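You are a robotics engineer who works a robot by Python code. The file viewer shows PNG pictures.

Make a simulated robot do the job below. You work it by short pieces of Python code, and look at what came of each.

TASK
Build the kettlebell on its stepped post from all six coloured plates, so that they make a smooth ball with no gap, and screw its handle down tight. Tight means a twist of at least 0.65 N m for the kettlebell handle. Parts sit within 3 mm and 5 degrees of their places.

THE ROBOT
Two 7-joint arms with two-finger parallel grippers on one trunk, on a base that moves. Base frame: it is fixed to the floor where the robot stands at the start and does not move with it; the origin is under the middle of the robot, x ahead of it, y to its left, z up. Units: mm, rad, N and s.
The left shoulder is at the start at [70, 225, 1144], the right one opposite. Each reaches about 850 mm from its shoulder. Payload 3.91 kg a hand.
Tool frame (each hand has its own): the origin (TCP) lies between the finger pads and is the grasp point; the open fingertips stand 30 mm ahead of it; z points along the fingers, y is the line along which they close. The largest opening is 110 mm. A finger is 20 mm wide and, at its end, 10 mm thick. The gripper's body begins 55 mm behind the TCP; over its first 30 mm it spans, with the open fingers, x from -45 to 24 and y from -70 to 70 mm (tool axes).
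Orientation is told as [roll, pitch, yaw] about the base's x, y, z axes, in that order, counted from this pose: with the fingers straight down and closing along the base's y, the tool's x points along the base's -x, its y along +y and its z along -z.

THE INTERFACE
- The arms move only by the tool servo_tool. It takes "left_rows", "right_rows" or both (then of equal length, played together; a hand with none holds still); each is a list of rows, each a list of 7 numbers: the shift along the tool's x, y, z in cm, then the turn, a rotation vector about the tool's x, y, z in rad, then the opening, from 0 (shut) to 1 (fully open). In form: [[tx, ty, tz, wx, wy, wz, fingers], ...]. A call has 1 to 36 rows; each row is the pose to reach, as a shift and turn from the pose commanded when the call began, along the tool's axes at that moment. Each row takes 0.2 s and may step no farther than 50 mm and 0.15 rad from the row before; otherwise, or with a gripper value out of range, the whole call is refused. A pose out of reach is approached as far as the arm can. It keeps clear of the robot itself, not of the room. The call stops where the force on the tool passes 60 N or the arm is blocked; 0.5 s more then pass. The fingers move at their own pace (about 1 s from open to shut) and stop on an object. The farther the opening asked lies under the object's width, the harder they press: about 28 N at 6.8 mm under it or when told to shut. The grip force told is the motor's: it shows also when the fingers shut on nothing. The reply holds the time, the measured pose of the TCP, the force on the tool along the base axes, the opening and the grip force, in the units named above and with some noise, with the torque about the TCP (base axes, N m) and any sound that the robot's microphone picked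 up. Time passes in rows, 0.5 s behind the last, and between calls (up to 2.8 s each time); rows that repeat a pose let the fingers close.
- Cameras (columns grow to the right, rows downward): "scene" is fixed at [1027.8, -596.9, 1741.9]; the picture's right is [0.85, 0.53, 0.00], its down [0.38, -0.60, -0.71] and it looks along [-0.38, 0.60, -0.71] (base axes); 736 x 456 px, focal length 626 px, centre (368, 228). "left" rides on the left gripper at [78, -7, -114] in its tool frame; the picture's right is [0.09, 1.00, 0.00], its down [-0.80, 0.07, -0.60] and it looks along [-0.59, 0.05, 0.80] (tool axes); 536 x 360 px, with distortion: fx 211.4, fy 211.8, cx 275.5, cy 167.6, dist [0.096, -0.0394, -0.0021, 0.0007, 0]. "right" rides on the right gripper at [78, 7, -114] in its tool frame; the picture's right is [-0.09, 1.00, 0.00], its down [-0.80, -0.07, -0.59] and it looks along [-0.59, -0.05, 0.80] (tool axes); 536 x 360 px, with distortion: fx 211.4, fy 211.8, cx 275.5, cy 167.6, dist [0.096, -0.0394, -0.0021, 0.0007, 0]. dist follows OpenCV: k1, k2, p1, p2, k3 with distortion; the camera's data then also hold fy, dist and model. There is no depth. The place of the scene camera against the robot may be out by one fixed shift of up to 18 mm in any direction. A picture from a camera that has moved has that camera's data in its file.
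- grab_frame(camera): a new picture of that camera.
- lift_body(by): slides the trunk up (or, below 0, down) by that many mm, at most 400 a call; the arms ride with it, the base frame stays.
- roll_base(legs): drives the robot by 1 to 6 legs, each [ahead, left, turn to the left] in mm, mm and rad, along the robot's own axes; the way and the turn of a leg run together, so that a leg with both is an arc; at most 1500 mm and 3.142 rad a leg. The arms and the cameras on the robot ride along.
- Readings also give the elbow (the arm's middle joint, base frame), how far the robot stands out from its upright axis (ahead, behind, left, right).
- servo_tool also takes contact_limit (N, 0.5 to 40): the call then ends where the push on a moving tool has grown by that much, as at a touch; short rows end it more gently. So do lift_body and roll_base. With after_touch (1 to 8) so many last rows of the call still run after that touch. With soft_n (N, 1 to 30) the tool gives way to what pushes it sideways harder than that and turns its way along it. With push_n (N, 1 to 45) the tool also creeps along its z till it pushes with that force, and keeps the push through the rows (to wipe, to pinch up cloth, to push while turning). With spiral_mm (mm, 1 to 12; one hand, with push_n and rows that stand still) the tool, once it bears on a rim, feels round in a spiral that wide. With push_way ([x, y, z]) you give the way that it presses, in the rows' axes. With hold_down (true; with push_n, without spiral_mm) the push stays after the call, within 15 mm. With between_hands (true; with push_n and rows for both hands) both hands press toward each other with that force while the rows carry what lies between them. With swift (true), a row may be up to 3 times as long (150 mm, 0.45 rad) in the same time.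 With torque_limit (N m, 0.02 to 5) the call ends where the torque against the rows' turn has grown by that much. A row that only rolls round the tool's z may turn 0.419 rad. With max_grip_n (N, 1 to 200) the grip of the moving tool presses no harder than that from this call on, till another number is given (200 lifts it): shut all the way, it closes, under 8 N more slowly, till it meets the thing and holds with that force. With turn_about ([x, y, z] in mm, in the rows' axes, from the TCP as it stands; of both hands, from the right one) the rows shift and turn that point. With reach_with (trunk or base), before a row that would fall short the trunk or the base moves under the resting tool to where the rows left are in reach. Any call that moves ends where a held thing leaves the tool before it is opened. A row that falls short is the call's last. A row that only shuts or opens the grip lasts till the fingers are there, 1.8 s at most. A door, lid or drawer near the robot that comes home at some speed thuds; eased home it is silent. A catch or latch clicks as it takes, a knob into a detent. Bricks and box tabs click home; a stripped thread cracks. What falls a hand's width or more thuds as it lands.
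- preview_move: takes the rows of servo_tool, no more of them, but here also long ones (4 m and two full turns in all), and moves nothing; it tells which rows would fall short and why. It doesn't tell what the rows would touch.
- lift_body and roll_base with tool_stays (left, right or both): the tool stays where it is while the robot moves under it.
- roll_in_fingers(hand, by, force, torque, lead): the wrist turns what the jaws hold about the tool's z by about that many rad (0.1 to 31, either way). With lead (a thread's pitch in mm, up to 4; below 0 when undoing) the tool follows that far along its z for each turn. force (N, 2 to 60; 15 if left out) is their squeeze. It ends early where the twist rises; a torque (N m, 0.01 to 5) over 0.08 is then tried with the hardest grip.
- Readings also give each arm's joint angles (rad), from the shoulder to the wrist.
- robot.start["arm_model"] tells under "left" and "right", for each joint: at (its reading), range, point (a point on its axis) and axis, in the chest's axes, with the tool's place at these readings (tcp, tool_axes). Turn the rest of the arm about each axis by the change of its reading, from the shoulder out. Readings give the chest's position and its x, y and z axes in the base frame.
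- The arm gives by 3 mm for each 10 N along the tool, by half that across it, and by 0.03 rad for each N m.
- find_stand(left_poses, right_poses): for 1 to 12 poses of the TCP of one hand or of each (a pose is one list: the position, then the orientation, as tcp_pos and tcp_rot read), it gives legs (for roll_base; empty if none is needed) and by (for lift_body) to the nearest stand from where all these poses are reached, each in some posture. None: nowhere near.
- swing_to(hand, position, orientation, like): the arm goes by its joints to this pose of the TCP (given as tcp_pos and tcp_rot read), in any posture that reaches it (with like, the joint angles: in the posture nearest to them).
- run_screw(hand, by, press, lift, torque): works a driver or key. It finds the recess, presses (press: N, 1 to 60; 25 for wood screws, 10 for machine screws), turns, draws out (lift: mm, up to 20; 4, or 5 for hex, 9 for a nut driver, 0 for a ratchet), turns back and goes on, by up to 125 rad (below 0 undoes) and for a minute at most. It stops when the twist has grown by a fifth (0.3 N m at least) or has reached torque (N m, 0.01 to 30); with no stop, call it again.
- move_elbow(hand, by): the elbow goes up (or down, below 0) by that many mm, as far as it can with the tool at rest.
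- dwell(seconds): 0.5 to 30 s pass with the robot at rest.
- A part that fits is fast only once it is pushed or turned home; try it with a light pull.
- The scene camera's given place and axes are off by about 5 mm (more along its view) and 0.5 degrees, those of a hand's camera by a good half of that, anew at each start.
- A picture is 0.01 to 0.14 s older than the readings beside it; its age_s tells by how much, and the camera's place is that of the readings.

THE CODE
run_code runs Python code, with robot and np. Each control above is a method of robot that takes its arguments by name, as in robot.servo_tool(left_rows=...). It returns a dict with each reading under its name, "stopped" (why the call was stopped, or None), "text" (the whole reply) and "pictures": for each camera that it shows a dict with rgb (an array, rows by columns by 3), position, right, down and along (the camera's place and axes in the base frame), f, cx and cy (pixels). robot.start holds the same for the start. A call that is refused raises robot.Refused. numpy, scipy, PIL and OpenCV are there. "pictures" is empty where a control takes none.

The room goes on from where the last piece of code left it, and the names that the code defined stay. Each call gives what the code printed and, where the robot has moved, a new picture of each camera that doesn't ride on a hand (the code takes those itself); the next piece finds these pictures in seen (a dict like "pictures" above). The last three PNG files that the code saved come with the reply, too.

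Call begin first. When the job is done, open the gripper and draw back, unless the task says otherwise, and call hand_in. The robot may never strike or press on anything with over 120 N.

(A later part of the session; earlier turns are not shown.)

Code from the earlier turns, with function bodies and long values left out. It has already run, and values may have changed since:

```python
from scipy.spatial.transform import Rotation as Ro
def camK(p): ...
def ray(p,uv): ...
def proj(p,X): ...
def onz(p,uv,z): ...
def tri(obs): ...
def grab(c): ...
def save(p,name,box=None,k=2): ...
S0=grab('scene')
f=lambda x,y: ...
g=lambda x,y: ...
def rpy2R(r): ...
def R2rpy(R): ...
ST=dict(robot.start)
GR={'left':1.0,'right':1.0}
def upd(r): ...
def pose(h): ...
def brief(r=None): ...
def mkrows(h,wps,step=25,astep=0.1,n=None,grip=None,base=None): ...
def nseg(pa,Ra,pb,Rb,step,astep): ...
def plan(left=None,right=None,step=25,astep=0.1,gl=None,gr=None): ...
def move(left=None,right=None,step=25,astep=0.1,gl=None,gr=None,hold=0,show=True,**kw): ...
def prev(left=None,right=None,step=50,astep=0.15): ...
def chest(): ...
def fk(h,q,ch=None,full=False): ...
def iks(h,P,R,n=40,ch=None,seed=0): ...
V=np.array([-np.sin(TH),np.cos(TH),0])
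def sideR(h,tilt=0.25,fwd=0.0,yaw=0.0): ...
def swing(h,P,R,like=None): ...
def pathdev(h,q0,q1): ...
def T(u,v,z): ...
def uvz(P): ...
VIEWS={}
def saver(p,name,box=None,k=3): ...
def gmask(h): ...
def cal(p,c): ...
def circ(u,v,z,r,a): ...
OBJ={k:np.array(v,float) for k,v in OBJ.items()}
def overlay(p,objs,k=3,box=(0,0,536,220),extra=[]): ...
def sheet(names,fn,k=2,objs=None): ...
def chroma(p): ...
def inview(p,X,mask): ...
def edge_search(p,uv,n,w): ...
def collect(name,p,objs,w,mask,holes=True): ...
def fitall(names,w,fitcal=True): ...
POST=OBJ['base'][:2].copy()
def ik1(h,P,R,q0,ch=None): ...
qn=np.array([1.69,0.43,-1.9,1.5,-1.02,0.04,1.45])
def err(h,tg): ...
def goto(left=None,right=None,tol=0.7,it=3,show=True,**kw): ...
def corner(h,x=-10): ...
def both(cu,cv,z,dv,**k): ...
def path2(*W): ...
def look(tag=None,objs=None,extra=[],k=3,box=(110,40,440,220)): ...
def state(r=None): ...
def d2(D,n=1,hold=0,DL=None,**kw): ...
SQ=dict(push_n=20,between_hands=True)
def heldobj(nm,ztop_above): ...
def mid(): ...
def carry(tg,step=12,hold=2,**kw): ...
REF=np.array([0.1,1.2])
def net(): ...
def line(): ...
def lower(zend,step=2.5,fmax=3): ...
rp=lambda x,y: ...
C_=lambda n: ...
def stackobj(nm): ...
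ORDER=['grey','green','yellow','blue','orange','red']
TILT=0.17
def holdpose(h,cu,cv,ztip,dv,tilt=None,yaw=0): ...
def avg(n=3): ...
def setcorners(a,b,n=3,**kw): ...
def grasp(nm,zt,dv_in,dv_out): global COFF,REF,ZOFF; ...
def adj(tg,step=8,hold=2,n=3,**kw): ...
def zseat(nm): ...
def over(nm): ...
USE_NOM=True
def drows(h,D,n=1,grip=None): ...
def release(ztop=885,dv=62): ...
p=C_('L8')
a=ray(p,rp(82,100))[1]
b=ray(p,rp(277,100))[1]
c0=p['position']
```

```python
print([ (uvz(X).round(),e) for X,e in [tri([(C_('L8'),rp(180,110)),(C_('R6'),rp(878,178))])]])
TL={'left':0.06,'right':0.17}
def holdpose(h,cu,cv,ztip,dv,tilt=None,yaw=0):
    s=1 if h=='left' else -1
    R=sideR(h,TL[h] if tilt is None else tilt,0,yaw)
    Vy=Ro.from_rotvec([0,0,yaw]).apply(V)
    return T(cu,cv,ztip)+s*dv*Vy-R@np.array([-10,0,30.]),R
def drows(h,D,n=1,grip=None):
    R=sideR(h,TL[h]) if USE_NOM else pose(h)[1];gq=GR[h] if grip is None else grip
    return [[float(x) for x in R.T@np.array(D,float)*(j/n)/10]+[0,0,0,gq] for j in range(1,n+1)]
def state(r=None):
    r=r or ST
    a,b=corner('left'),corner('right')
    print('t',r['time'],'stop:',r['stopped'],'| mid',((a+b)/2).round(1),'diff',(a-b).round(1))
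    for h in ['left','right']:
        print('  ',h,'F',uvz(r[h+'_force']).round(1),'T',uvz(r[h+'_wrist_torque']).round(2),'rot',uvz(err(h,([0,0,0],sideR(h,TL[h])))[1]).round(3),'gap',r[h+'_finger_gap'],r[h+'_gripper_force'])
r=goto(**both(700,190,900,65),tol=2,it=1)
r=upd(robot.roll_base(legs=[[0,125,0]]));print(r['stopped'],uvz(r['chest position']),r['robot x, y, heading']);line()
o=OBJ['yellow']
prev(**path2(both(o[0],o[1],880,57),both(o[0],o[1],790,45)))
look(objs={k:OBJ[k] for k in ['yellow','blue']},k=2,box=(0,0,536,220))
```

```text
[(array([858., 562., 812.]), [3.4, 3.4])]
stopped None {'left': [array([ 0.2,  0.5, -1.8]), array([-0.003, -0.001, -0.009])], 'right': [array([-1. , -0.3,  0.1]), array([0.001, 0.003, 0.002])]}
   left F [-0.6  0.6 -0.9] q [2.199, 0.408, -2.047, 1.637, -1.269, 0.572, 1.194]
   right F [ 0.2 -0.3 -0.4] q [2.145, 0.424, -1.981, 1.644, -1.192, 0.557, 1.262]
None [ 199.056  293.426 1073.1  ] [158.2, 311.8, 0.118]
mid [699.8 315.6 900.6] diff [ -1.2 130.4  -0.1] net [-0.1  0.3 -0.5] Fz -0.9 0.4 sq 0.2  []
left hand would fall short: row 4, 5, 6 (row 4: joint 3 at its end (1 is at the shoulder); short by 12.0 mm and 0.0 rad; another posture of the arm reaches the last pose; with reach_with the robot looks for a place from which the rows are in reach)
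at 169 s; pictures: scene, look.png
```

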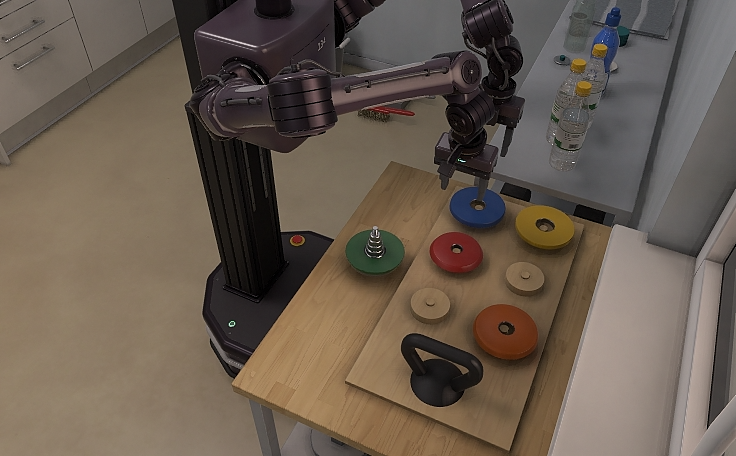

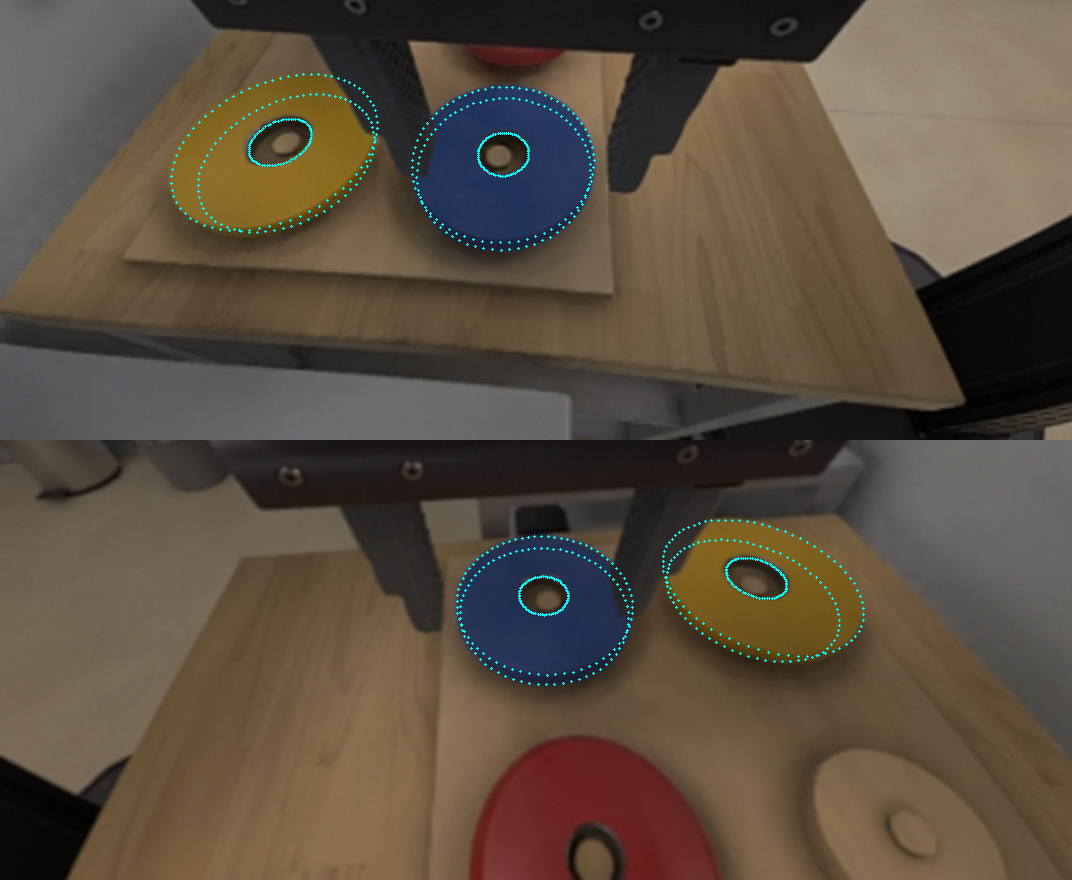

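```python
print(ST['left_joint angles'],ST['right_joint angles'])
for dvb in [0,20,40]:
  ch=(chest()[0]+dvb*V,chest()[1])
  for z in [880,830,790]:
    for h in ['left','right']:
        P,R=holdpose(h,o[0],o[1],z,50)
        q,e,m=ik1(h,P,R,qn,ch);print(dvb,z,h,q.round(2),round(e,1),round(m,2))
prev(**path2(both(730,o[1],830,57),both(o[0],o[1],830,57),both(o[0],o[1],790,45)),step=15)
```

```text
[2.199, 0.408, -2.047, 1.637, -1.269, 0.572, 1.194] [2.143, 0.419, -1.983, 1.634, -1.194, 0.569, 1.248]
0 880 left [ 1.91 -0.15 -2.57  0.53 -1.17  1.1   0.77] 5.7 0.0
0 880 right [ 1.9  -0.2  -2.57  0.52 -0.96  1.18  1.01] 2.0 0.0
0 830 left [ 1.81 -0.16 -2.57  0.49 -1.11  1.05  0.8 ] 1.5 0.0
0 830 right [ 1.84 -0.18 -2.57  0.58 -0.83  1.09  1.12] 0.1 0.0
0 790 left [ 1.75 -0.15 -2.57  0.51 -1.03  1.    0.87] 0.4 0.0
0 790 right [ 1.76 -0.18 -2.56  0.56 -0.8   1.03  1.12] 0.1 0.01
20 880 left [ 1.91 -0.19 -2.57  0.53 -1.14  1.1   0.82] 7.4 0.0
20 880 right [ 1.92 -0.16 -2.57  0.57 -0.95  1.17  1.  ] 0.3 0.0
20 830 left [ 1.81 -0.19 -2.57  0.48 -1.1   1.05  0.84] 3.4 0.0
20 830 right [ 1.85 -0.13 -2.53  0.61 -0.88  1.06  1.05] 0.1 0.03
20 790 left [ 1.72 -0.2  -2.57  0.45 -1.05  1.01  0.87] 2.1 0.0
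20 790 right [ 1.77 -0.13 -2.51  0.58 -0.87  1.    1.03] 0.1 0.06
40 880 left [ 1.91 -0.22 -2.57  0.52 -1.11  1.11  0.88] 9.4 0.0
40 880 right [ 1.96 -0.1  -2.57  0.66 -0.9   1.14  1.02] 0.1 0.0
40 830 left [ 1.8  -0.23 -2.57  0.47 -1.07  1.05  0.89] 5.7 0.0
40 830 right [ 1.86 -0.08 -2.5   0.63 -0.94  1.03  0.97] 0.1 0.07
40 790 left [ 1.72 -0.23 -2.57  0.44 -1.03  1.01  0.91] 4.6 0.0
40 790 right [ 1.77 -0.08 -2.47  0.59 -0.93  0.96  0.95] 0.1 0.1
left hand would fall short: row 18, 19 (row 18: the arm would meet the other arm; short by 7.0 mm and 0.0 rad; another posture of the arm reaches the last pose; with reach_with the robot looks for a place from which the rows are in reach)
at 169 s; pictures: scene
```

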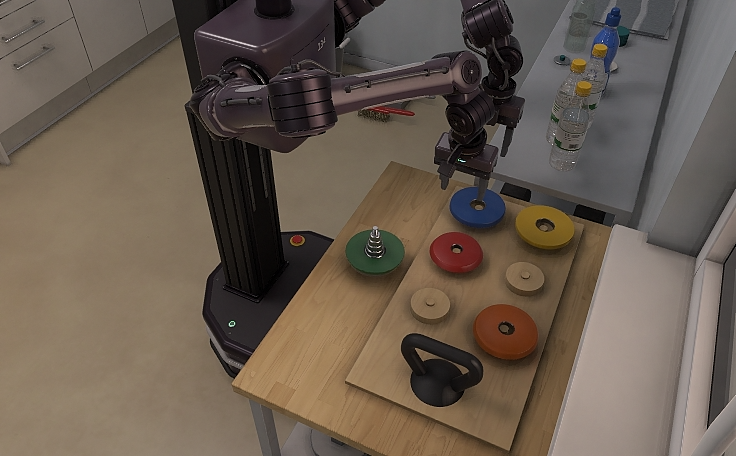

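```python
def hp2(h,cu,cv,z,dv,tilt,fwd):
    s=1 if h=='left' else -1;R=sideR(h,tilt,fwd)
    return T(cu,cv,z)+s*dv*V-R@np.array([-10,0,30.]),R
for du,dvb,dz in [(0,0,0),(0,-30,0),(0,-30,40),(10,-30,0),(10,-30,40),(10,-30,-40)]:
  ch=(chest()[0]+T(du,dvb,dz),chest()[1]);out=[]
  for h,tl,fw in [('left',.08,0),('left',.12,0),('left',.08,.06),('right',.35,0),('right',.35,.06)]:
    mm=[]
    for z in [820,790]:
        q,e,m=ik1(h,*hp2(h,o[0],o[1],z,47,tl,fw),qn,ch);mm.append(round(float(m if e<1 else -e),2))
    out.append((h[0],tl,fw,mm,round(float(q[3]),2)))
  print(du,dvb,dz,out)
```

```text
0 0 0 [('l', 0.08, 0, [0.0, 0.0], 0.57), ('l', 0.12, 0, [0.03, 0.05], 0.59), ('l', 0.08, 0.06, [0.18, 0.21], 0.64), ('r', 0.35, 0, [0.26, 0.27], 0.6), ('r', 0.35, 0.06, [0.43, 0.44], 0.68)]
0 -30 0 [('l', 0.08, 0, [0.01, 0.04], 0.6), ('l', 0.12, 0, [0.06, 0.09], 0.61), ('l', 0.08, 0.06, [0.22, 0.26], 0.68), ('r', 0.35, 0, [0.21, 0.21], 0.56), ('r', 0.35, 0.06, [0.36, 0.36], 0.63)]
0 -30 40 [('l', 0.08, 0, [0.04, 0.04], 0.56), ('l', 0.12, 0, [0.1, 0.1], 0.56), ('l', 0.08, 0.06, [0.27, 0.29], 0.62), ('r', 0.35, 0, [0.2, 0.17], 0.51), ('r', 0.35, 0.06, [0.35, 0.34], 0.57)]
10 -30 0 [('l', 0.08, 0, [0.12, 0.15], 0.66), ('l', 0.12, 0, [0.16, 0.2], 0.68), ('l', 0.08, 0.06, [0.3, 0.32], 0.77), ('r', 0.35, 0, [0.31, 0.32], 0.62), ('r', 0.35, 0.06, [0.41, 0.41], 0.7)]
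10 -30 40 [('l', 0.08, 0, [0.16, 0.17], 0.61), ('l', 0.12, 0, [0.21, 0.22], 0.62), ('l', 0.08, 0.06, [0.32, 0.33], 0.72), ('r', 0.35, 0, [0.32, 0.3], 0.57), ('r', 0.35, 0.06, [0.41, 0.39], 0.65)]
10 -30 -40 [('l', 0.08, 0, [0.04, 0.1], 0.7), ('l', 0.12, 0, [0.09, 0.15], 0.72), ('l', 0.08, 0.06, [0.22, 0.28], 0.8), ('r', 0.35, 0, [0.27, 0.3], 0.66), ('r', 0.35, 0.06, [0.41, 0.41], 0.74)]
at 169 s; pictures: none, as the robot has not moved
```

```python
TL={'left':0.08,'right':0.35};FW=0.045
def nomR(h): return sideR(h,TL[h],FW)
def holdpose(h,cu,cv,ztip,dv):
    s=1 if h=='left' else -1;R=nomR(h)
    return T(cu,cv,ztip)+s*dv*V-R@np.array([-10,0,30.]),R
def drows(h,D,n=1,grip=None):
    R=nomR(h) if USE_NOM else pose(h)[1];gq=GR[h] if grip is None else grip
    return [[float(x) for x in R.T@np.array(D,float)*(j/n)/10]+[0,0,0,gq] for j in range(1,n+1)]
r=upd(robot.roll_base(legs=[[2,-22,0]]));print(r['stopped'],uvz(r['chest position']),r['robot x, y, heading']);line()
r=goto(**both(740,o[1],835,57),tol=2,it=1)
prev(**path2(both(o[0],o[1],825,57),both(o[0],o[1],794,57),both(o[0],o[1],794,40),both(o[0],o[1],825,40),both(800,o[1],885,40)),step=15)
```

```text
None [ 199.125  270.975 1072.9  ] [162.7, 293.5, 0.115]
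mid [701.3 291.6 900.6] diff [ -0.6 130.9   1. ] net [-1.  -1.3  0.1] Fz -0.2 0.3 sq -0.4  []
stopped None {'left': [array([-0.1, -0.3, -0.9]), array([0.001, 0.004, 0.002])], 'right': [array([1.6, 0.4, 0.9]), array([-0.005, -0.002,  0.006])]}
   left F [ 0.2 -0.5  1.1] q [2.065, 0.45, -2.115, 1.574, -1.147, 0.429, 1.112]
   right F [ 0.6 -0.1 -0.4] q [1.923, 0.433, -1.965, 1.56, -0.963, 0.414, 1.237]
every row is in reach
at 173 s; pictures: scene
```

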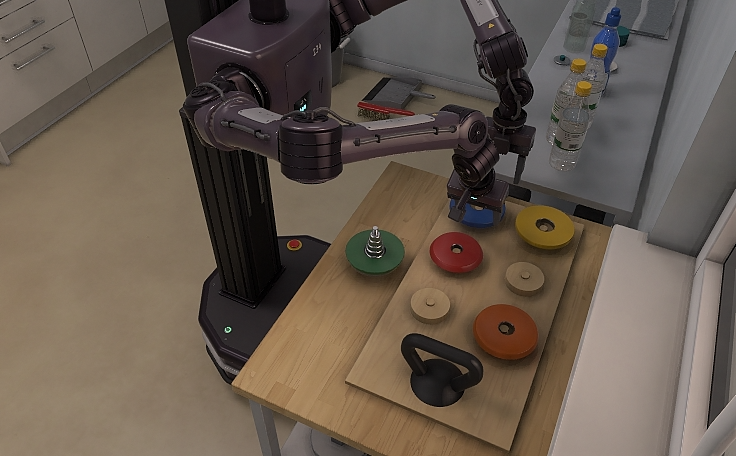

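```python
r=move(**both(o[0],o[1],825,56),step=6,contact_limit=2.5,show=False);line()
print(ST['left_joint angles'],ST['right_joint angles'])
save(grab('scene'),'s.png',(460,60,640,260),5)
look(objs={'y':o},k=3)
```

```text
mid [868.5 326.2 826.5] diff [  2.3 113.5  -2.2] net [-0.5  0.9 -1. ] Fz -0.5 -0.5 sq 1.1  []
[1.862, 0.017, -2.347, 0.695, -1.152, 0.801, 0.759] [1.819, 0.026, -2.196, 0.744, -0.929, 0.819, 0.97]
at 179 s; pictures: scene, s.png, look.png
```

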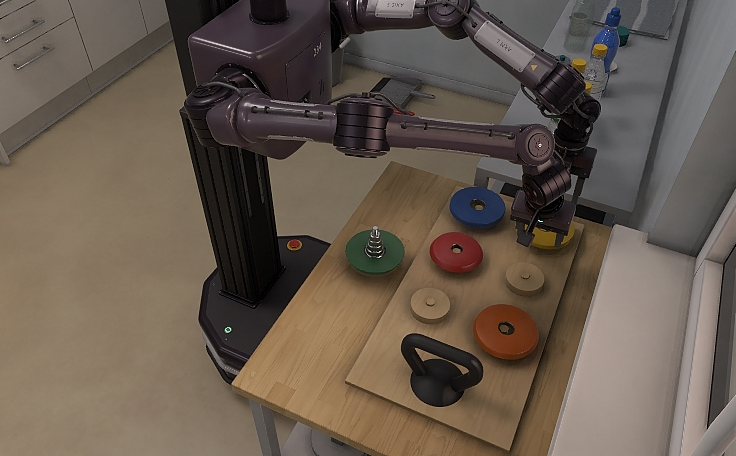

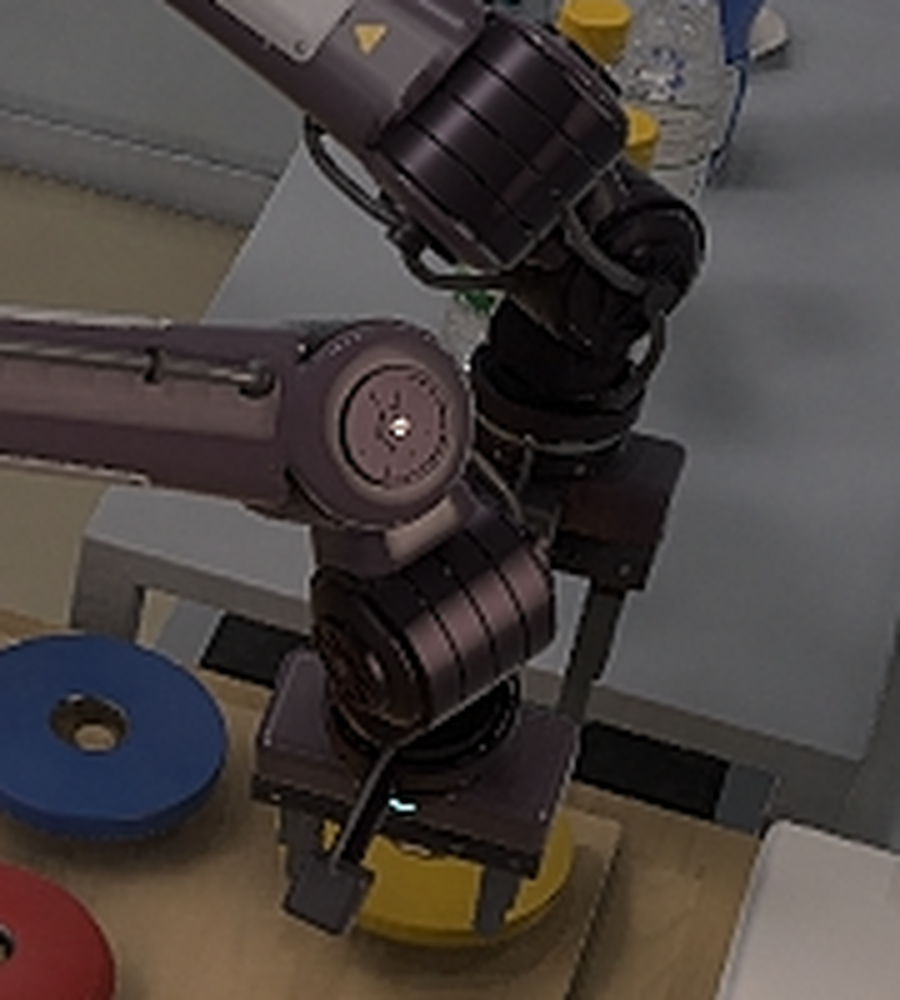

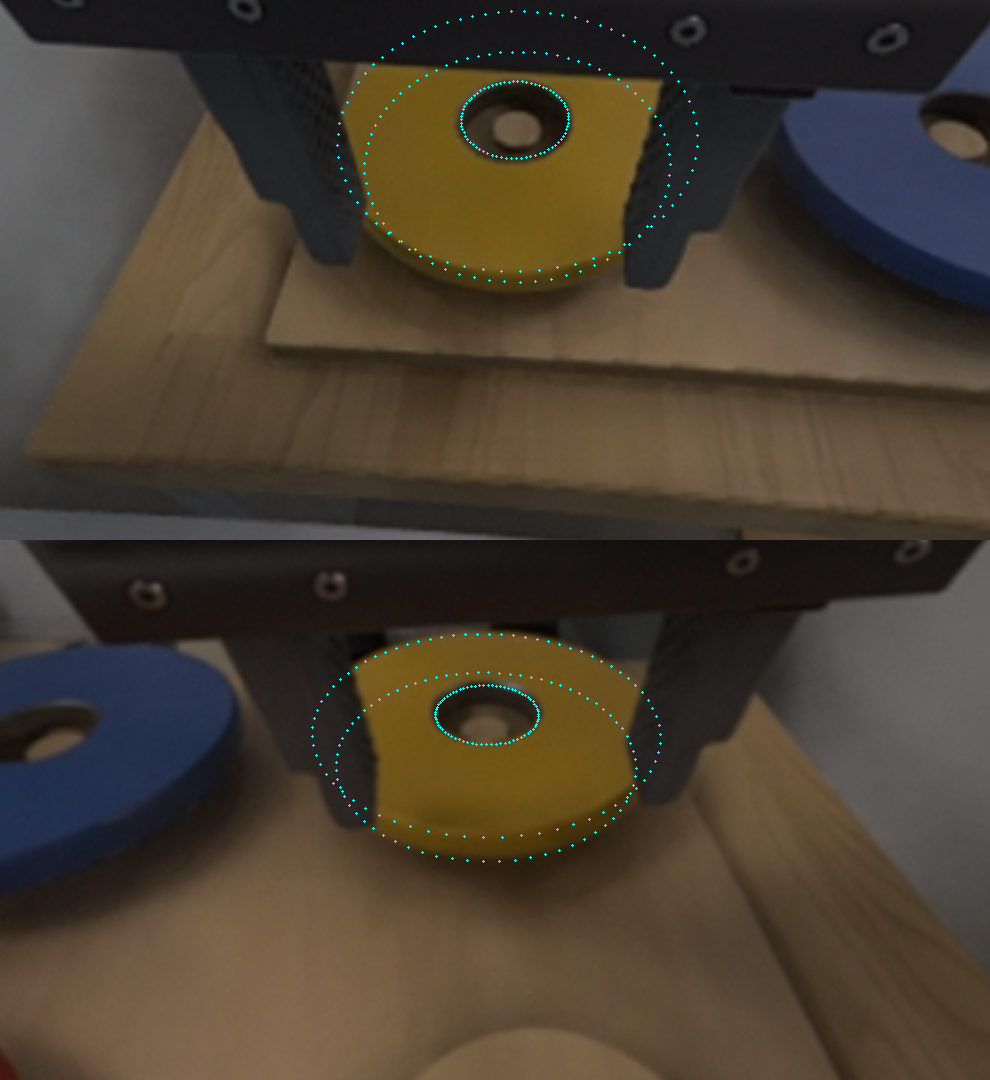

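```python
def avg(n=1):
    upd(robot.dwell(seconds=0.5));return corner('left'),corner('right')
if grasp('yellow',793.5,53,57.5):
    r=d2([0,0,15],5,hold=4,**SQ);line()
look(objs={'g':heldobj('yellow',ZOFF)},k=4,box=(150,80,400,220))
```

```text
mid [866.6 325.5 812.8] diff [ -1.3 113.9  -0.5] net [ 1.  -1.6 -0.9] Fz -0.6 -0.3 sq -0.7  []
mid [867.9 326.1 796.4] diff [ -3.3 114.2  -0.6] net [ 0.  -0.5  0.5] Fz 0.5 0.0 sq -0.2  []
mid [866.8 326.2 793.8] diff [ -0.4 107.1   0.4] net [ 0.6 -0.2  1.2] Fz 0.7 0.5 sq 0.2  []
t 187.1 stop: None | mid [867.4 325.8 793.4] diff [ -0.6 100.8   0.6]
   left F [-1.8 20.2  1.7] T [ 0.48  0.08 -0.12] rot [-0.025  0.042 -0.005] gap 67.0 3.9
   right F [ -0.5 -19.1   0.2] T [-0.46  0.02  0.13] rot [0.03  0.046 0.013] gap 67.6 3.8
REF [-0.616  0.619] ZOFF 8.187857321701927 mid [867.443 325.79  793.412]
mid [868.9 325.8 805. ] diff [-0.  99.4  0.2] net [ 0.5 -0.1 -9. ] Fz -3.6 -5.4 sq 19.8  []
at 189 s; pictures: scene, look.png
```

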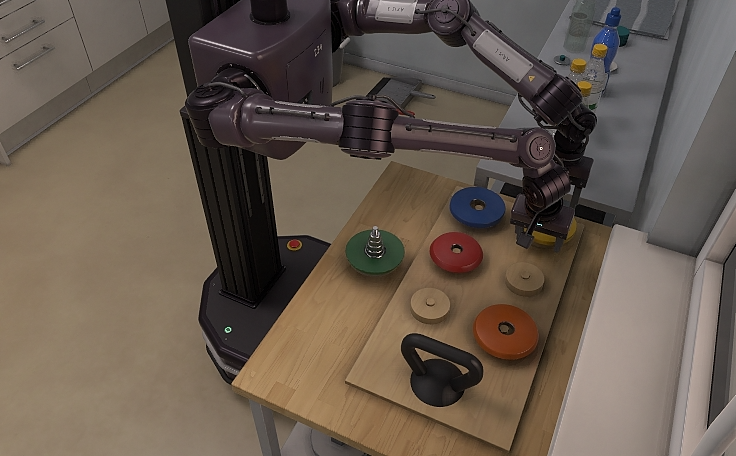

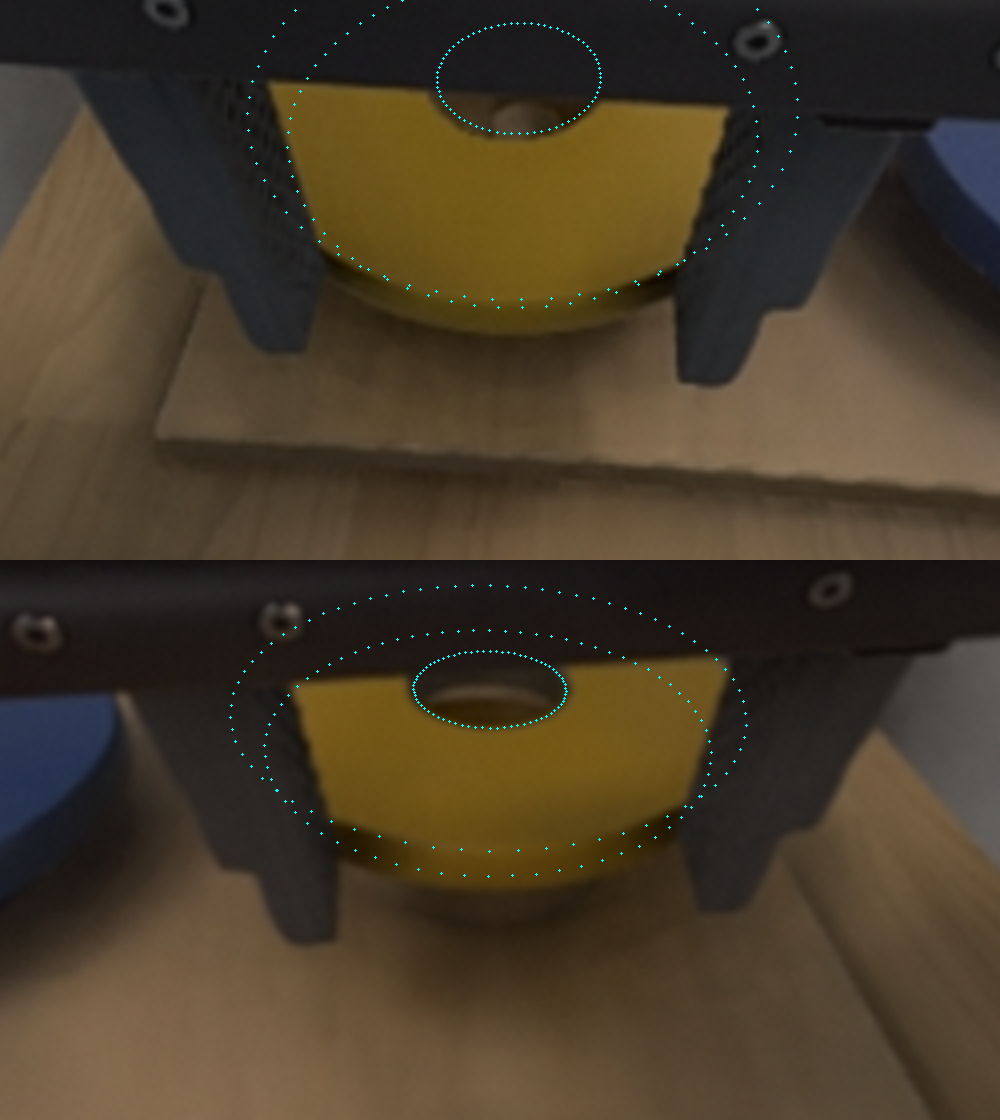

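```python
r=carry([860,322,830]);line()
r=carry([740,270,885]);line()
def prevd(Ds):
    L=[];Rr=[]
    for D in Ds: L+=drows('left',T(*D));Rr+=drows('right',T(*D))
    print(robot.preview_move(left_rows=L,right_rows=Rr)['text'])
m=mid();prevd([np.r_[POST,885]-m,np.r_[POST,800]-m])
```

```text
mid [858.9 322.7 829.8] diff [-1.3 99.8 -0.9] net [ 0.4 -0.3 -8.9] Fz -3.9 -5.0 sq 19.8  []
mid [738.8 269.2 884.3] diff [-0.4 98.6 -1.8] net [  0.5   0.5 -10.2] Fz -5.0 -5.2 sq 19.5  []
every row is in reach
at 194 s; pictures: scene
```

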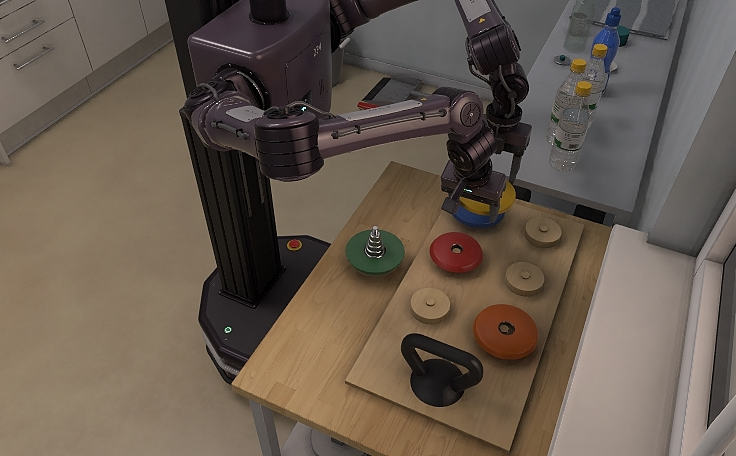

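```python
r=upd(robot.roll_base(legs=[[0,-75,0]]));print(r['stopped'],uvz(r['chest position']),r['robot x, y, heading']);line()
if over('yellow'):
    r=adj([POST[0],POST[1],zseat('yellow')+30])
    r=adj([POST[0],POST[1],zseat('yellow')+16])
    state();print(zseat('yellow'))
look(objs={},k=4,box=(150,80,400,220))
```

```text
None [ 201.193  196.97  1072.8  ] [170.9, 220.0, 0.118]
mid [738.2 194.8 884.1] diff [-0.9 98.7  0.1] net [ 0.3  0.8 -7.6] Fz -3.2 -4.4 sq 19.9  []
mid [739.5 194.1 886. ] diff [  0.2 100.5   1.1] net [ 0.4  1.2 -9.2] Fz -4.6 -4.6 sq 20.6  []
mid [570.6 101.6 885.7] diff [ -0.3 100.8  -2.4] net [-0.2 -1.5 -9.3] Fz -4.1 -5.2 sq 19.5  []
mid [571.3 100.3 876.5] diff [  1.3 100.3   1.4] net [ 0.3 -0.9 -9.4] Fz -4.3 -5.1 sq 19.2  []
mid [571.2 101.4 830. ] diff [  0.4 100.3   2.2] net [ 1.7 -0.9 -9.5] Fz -4.7 -4.8 sq 19.8  []
mid [571.6 100.5 817.1] diff [-1.6 99.1  0.9] net [ -0.5   0.1 -10.1] Fz -4.5 -5.6 sq 20.1  []
t 205.9 stop: None | mid [571.6 100.5 817.1] diff [-1.6 99.1  0.9]
   left F [ 0.6 20.1 -4.5] T [0.55 0.2  0.24] rot [-0.033  0.035 -0.013] gap 67.6 5.2
   right F [ -1.1 -20.   -5.6] T [-0.61 -0.17  0.01] rot [0.033 0.044 0.01 ] gap 68.1 5.6
801.0121426782981
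at 206 s; pictures: scene, look.png
```

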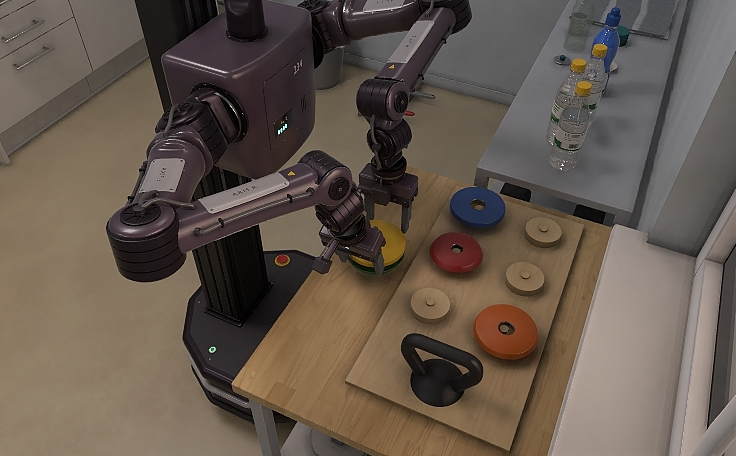

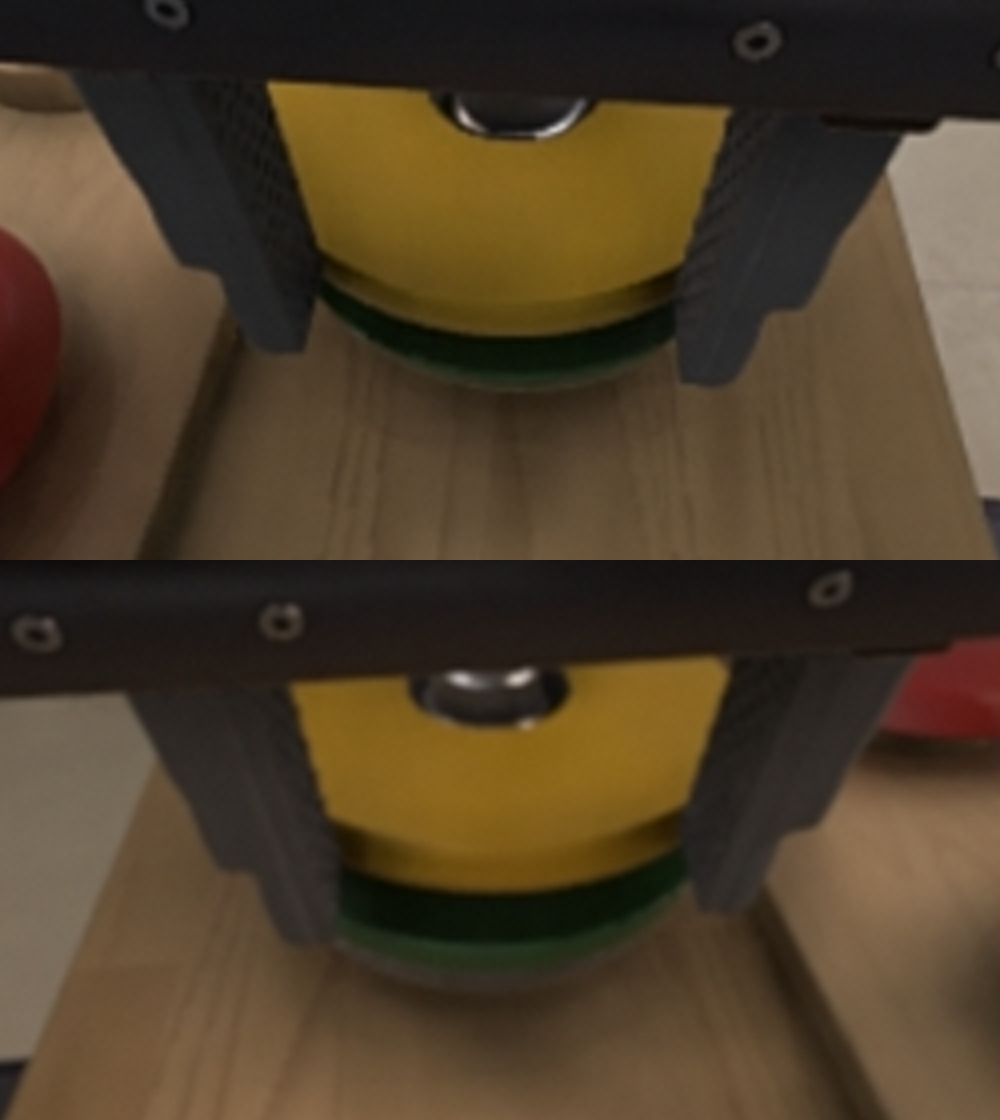

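```python
r=d2([-0.4,0,0],1,hold=1,**SQ)
lower(zseat('yellow')-2,fmax=-1)
look(objs={},k=4,box=(150,80,400,220))
```

```text
mid [571.4 100.5 814.7] diff [  0.4 100.8  -1.4] net [-0.8  0.5 -9.3] Fz -4.0 -5.3 sq 20.2  []
mid [571.7 100.3 811.9] diff [ -1.9 100.4   1. ] net [-0.2 -0.1 -9.3] Fz -3.8 -5.5 sq 20.0  []
mid [571.3 100.8 809. ] diff [ 0.2 99.5 -0.5] net [ -0.3  -0.4 -10.4] Fz -4.6 -5.8 sq 19.4  []
mid [571.7 100.5 807.5] diff [  0.4 101.2   0.6] net [ 0.9 -0.3 -8.8] Fz -3.7 -5.1 sq 19.5  []
mid [571.6 100.6 804.4] diff [-1.3 98.9  0.3] net [-0.5 -0.1 -8.9] Fz -3.7 -5.2 sq 20.0  []
mid [572.1 101.1 803. ] diff [-3.  97.5 -1.3] net [ -1.1  -0.6 -10.1] Fz -4.1 -6.0 sq 19.2  []
mid [571.5 100.2 801.5] diff [-1.6 99.5  1.2] net [-0.7  2.7  1.9] Fz 3.5 -1.6 sq 21.0  []
at 214 s; pictures: scene, look.png
```

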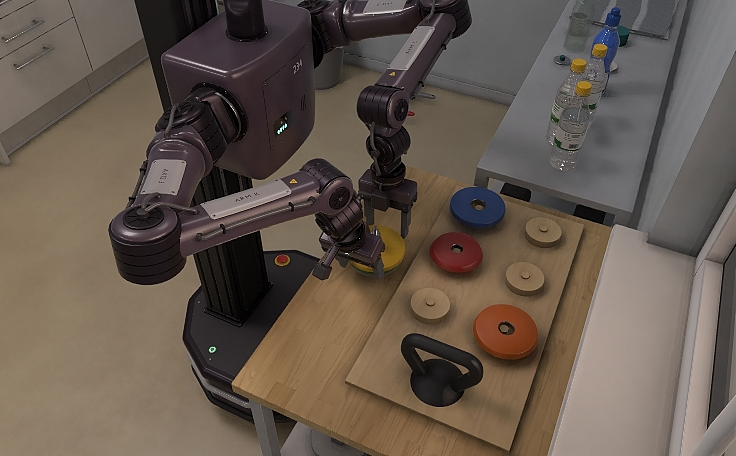

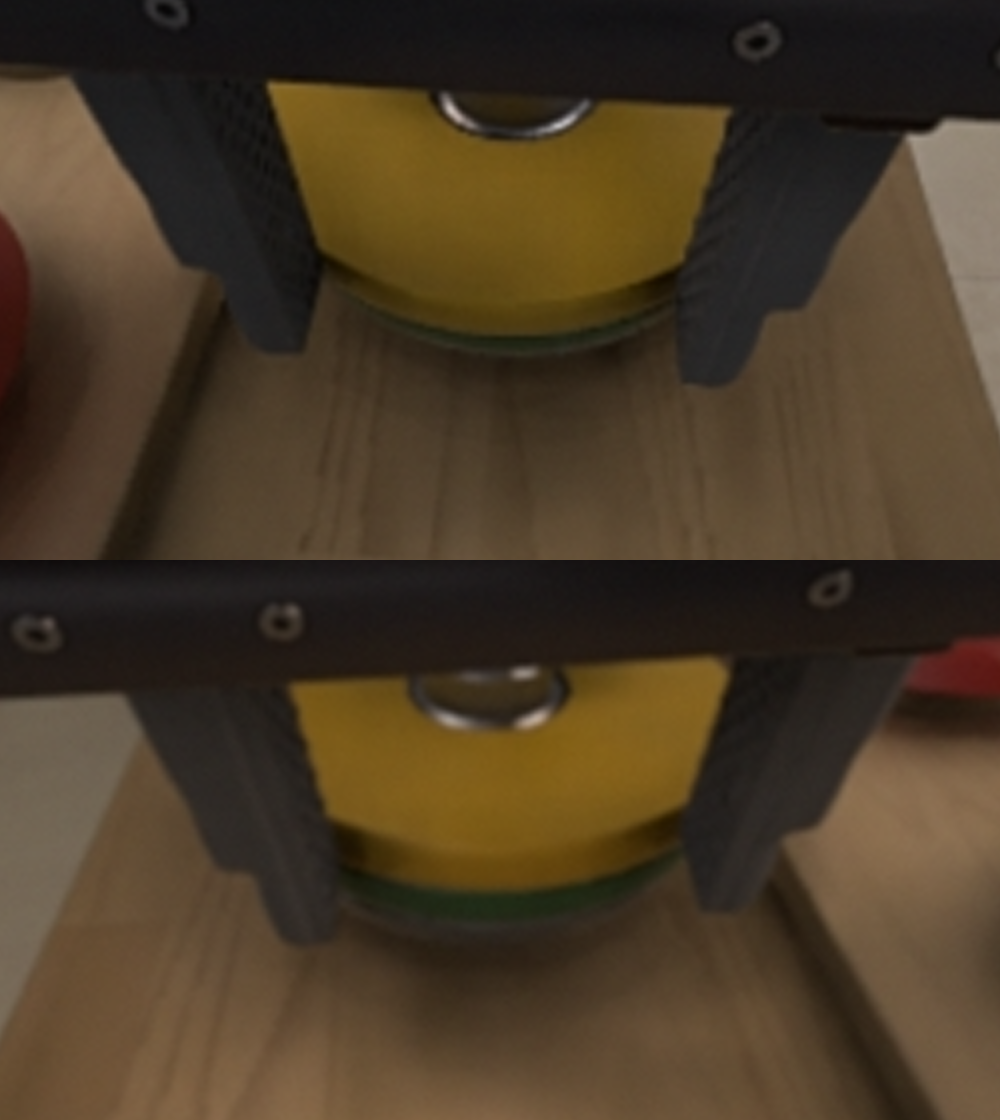

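```python
release()
look(objs={'g':stackobj('yellow')},k=4,box=(150,30,400,190))
TL={'left':0.22,'right':0.22};FW=0
o=OBJ['blue']
prev(**path2(both(o[0],o[1],885,58),both(o[0],o[1],786,58),both(o[0],o[1],786,42)),step=20)
r=goto(**both(o[0],o[1],880,58),tol=2,it=1)
```

```text
mid [571.7  98.9 803.2] diff [ -3.3 105.   -3. ] net [-0.3 -0.1  0.5] Fz -0.1 0.6 sq -0.2 stopped in row 7 (left hand): the held thing left the tool; the commanded pose is now the measured one []
mid [571.9  98.9 802.6] diff [ -1.8 122.   -0.5] net [ 0.9 -0.  -0.8] Fz -0.8 0.0 sq -0.9  []
mid [572.6 100.1 886.1] diff [ -2.2 122.3  -0.1] net [-0.9 -1.3 -1.3] Fz -0.9 -0.4 sq -0.4  []
every row is in reach
stopped None {'left': [array([ 1.3, -0.9,  0.4]), array([0.006, 0.005, 0.003])], 'right': [array([ 0. , -1.7, -1.1]), array([ 0.004, -0.   ,  0.002])]}
   left F [-0.1  0.1  0.4] q [2.166, 0.745, -2.11, 1.663, -1.222, 0.552, 0.918]
   right F [-0.4  0.4 -0.3] q [1.957, 0.14, -1.815, 1.351, -1.244, 0.478, 1.29]
at 225 s; pictures: scene, look.png
```

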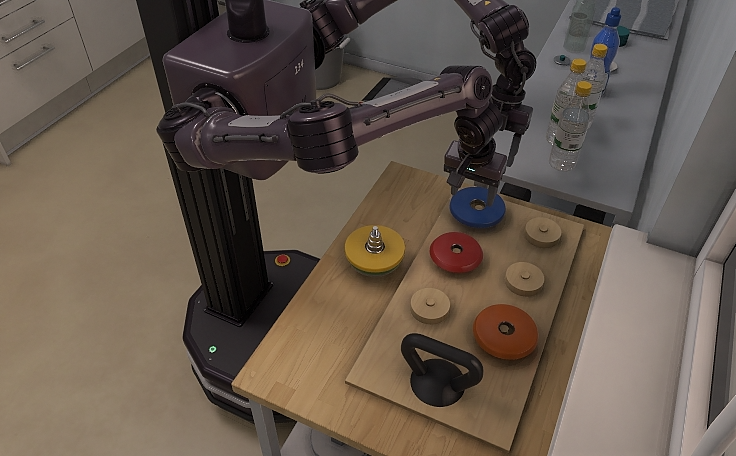

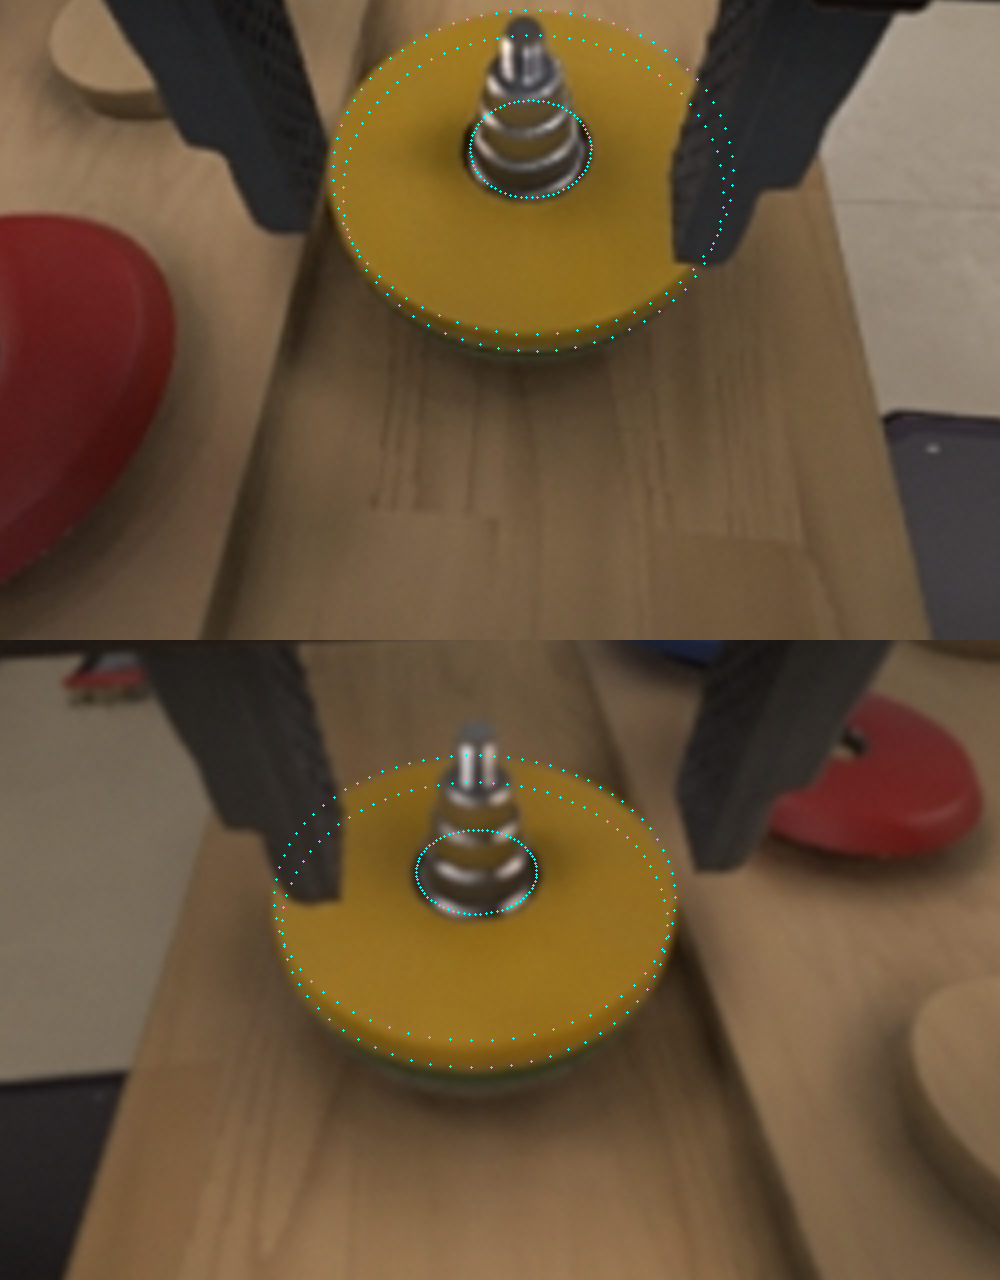

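```python
if grasp('blue',786,53,58):
    r=d2([0,0,15],5,hold=4,**SQ);line()
look(objs={'g':heldobj('blue',ZOFF)},k=4,box=(150,80,400,220))
```

```text
mid [717.5 323.4 813.2] diff [ -2.9 117.8  -1. ] net [-0.4  0.6 -0.1] Fz 0.4 -0.5 sq -0.0  []
mid [717.9 322.6 788.8] diff [ -0.2 113.8   3.6] net [ 0.9 -0.1 -0.1] Fz -0.6 0.5 sq -0.7  []
mid [717.9 322.  785.4] diff [ -1.9 108.8  -1.6] net [ 0.4 -0.   0. ] Fz -0.5 0.5 sq -0.3  []
t 234.7 stop: None | mid [717.5 322.3 785. ] diff [-0.7 96.3 -1.2]
   left F [-0.5 21.9  2.1] T [ 0.44 -0.04 -0.04] rot [-0.023 -0.006 -0.016] gap 67.4 4.0
   right F [ -3.2 -19.8   0.8] T [-0.43  0.09  0.18] rot [ 0.03  -0.006  0.003] gap 67.3 4.0
REF [-0.734 -1.191] ZOFF 16.566470546962933 mid [717.461 322.307 785.034]
mid [718.1 322.2 796.1] diff [ 1.3 97.2 -1.2] net [-0.3 -0.3 -9.6] Fz -5.4 -4.2 sq 19.4  []
at 237 s; pictures: scene, look.png
```

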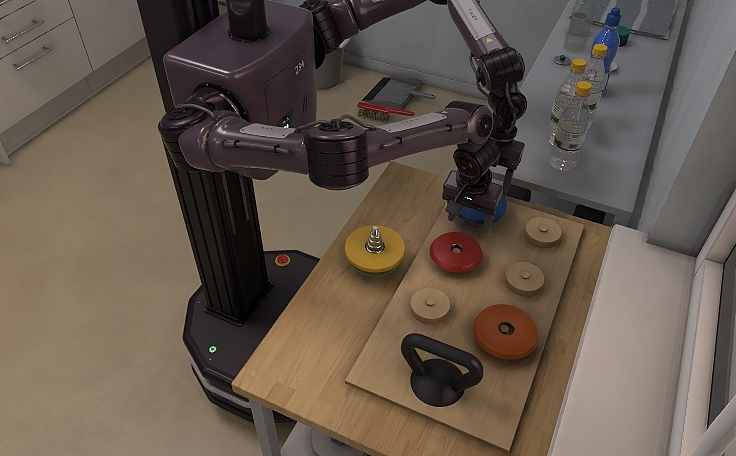

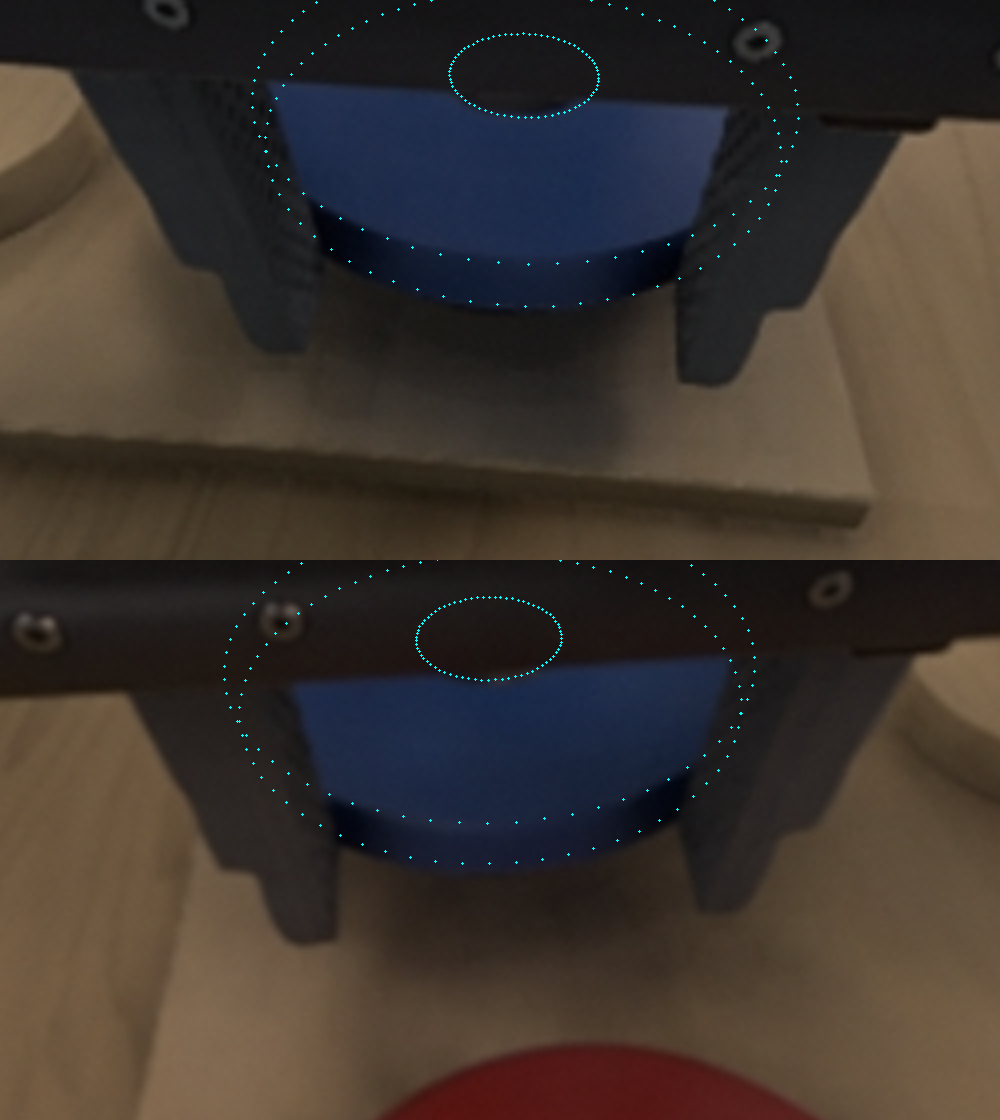

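```python
if over('blue'):
    r=adj([POST[0],POST[1],zseat('blue')+30])
    r=adj([POST[0],POST[1],zseat('blue')+16])
    print(zseat('blue'))
    lower(zseat('blue')-1,step=2,fmax=-3)
look(objs={},k=4,box=(150,80,400,220))
```

```text
mid [718.7 321.5 884.4] diff [-1.3 96.8 -0.9] net [ -0.    0.7 -10.2] Fz -5.5 -4.7 sq 20.9  []
mid [572.   99.4 886.5] diff [ 0.4 96.9 -0.3] net [-0.9  0.3 -8.8] Fz -4.1 -4.7 sq 18.0  []
mid [570.7 101.2 876.3] diff [ 0.4 96.7 -3.2] net [  0.9  -0.  -10.3] Fz -4.6 -5.7 sq 20.9  []
mid [571.7 100.6 835. ] diff [ 1.4 96.2 -0.2] net [ 0.4  0.1 -7.9] Fz -3.7 -4.2 sq 20.8  []
mid [572.  101.2 820. ] diff [ 0.  97.  -0.5] net [-0.3  1.1 -9.5] Fz -5.3 -4.2 sq 19.1  []
804.6335294530371
mid [571.7 100.7 817.9] diff [ 0.6 96.8 -0.2] net [ 0.5 -0.6 -9.4] Fz -4.8 -4.6 sq 19.5  []
mid [572.  100.4 816. ] diff [-0.2 96.3 -1.6] net [-0.2 -0.3 -8.3] Fz -3.7 -4.6 sq 19.7  []
mid [571.3 100.4 814.4] diff [-1.4 97.3 -0.5] net [ 0.6  0.6 -8.8] Fz -4.3 -4.5 sq 22.4  []
mid [570.4  99.6 811.9] diff [-0.4 96.6 -0.7] net [-0.8 -0.3 -8.4] Fz -4.5 -3.9 sq 19.0  []
mid [570.5 100.  810.5] diff [ 0.7 97.3 -0.5] net [ 0.   1.  -9.2] Fz -4.6 -4.6 sq 20.2  []
mid [570.4 100.  810.5] diff [ 0.7 97.3 -0.5] net [-0.7  1.1 -0.1] Fz -0.5 0.4 sq 19.3  []
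at 256 s; pictures: scene, look.png
```

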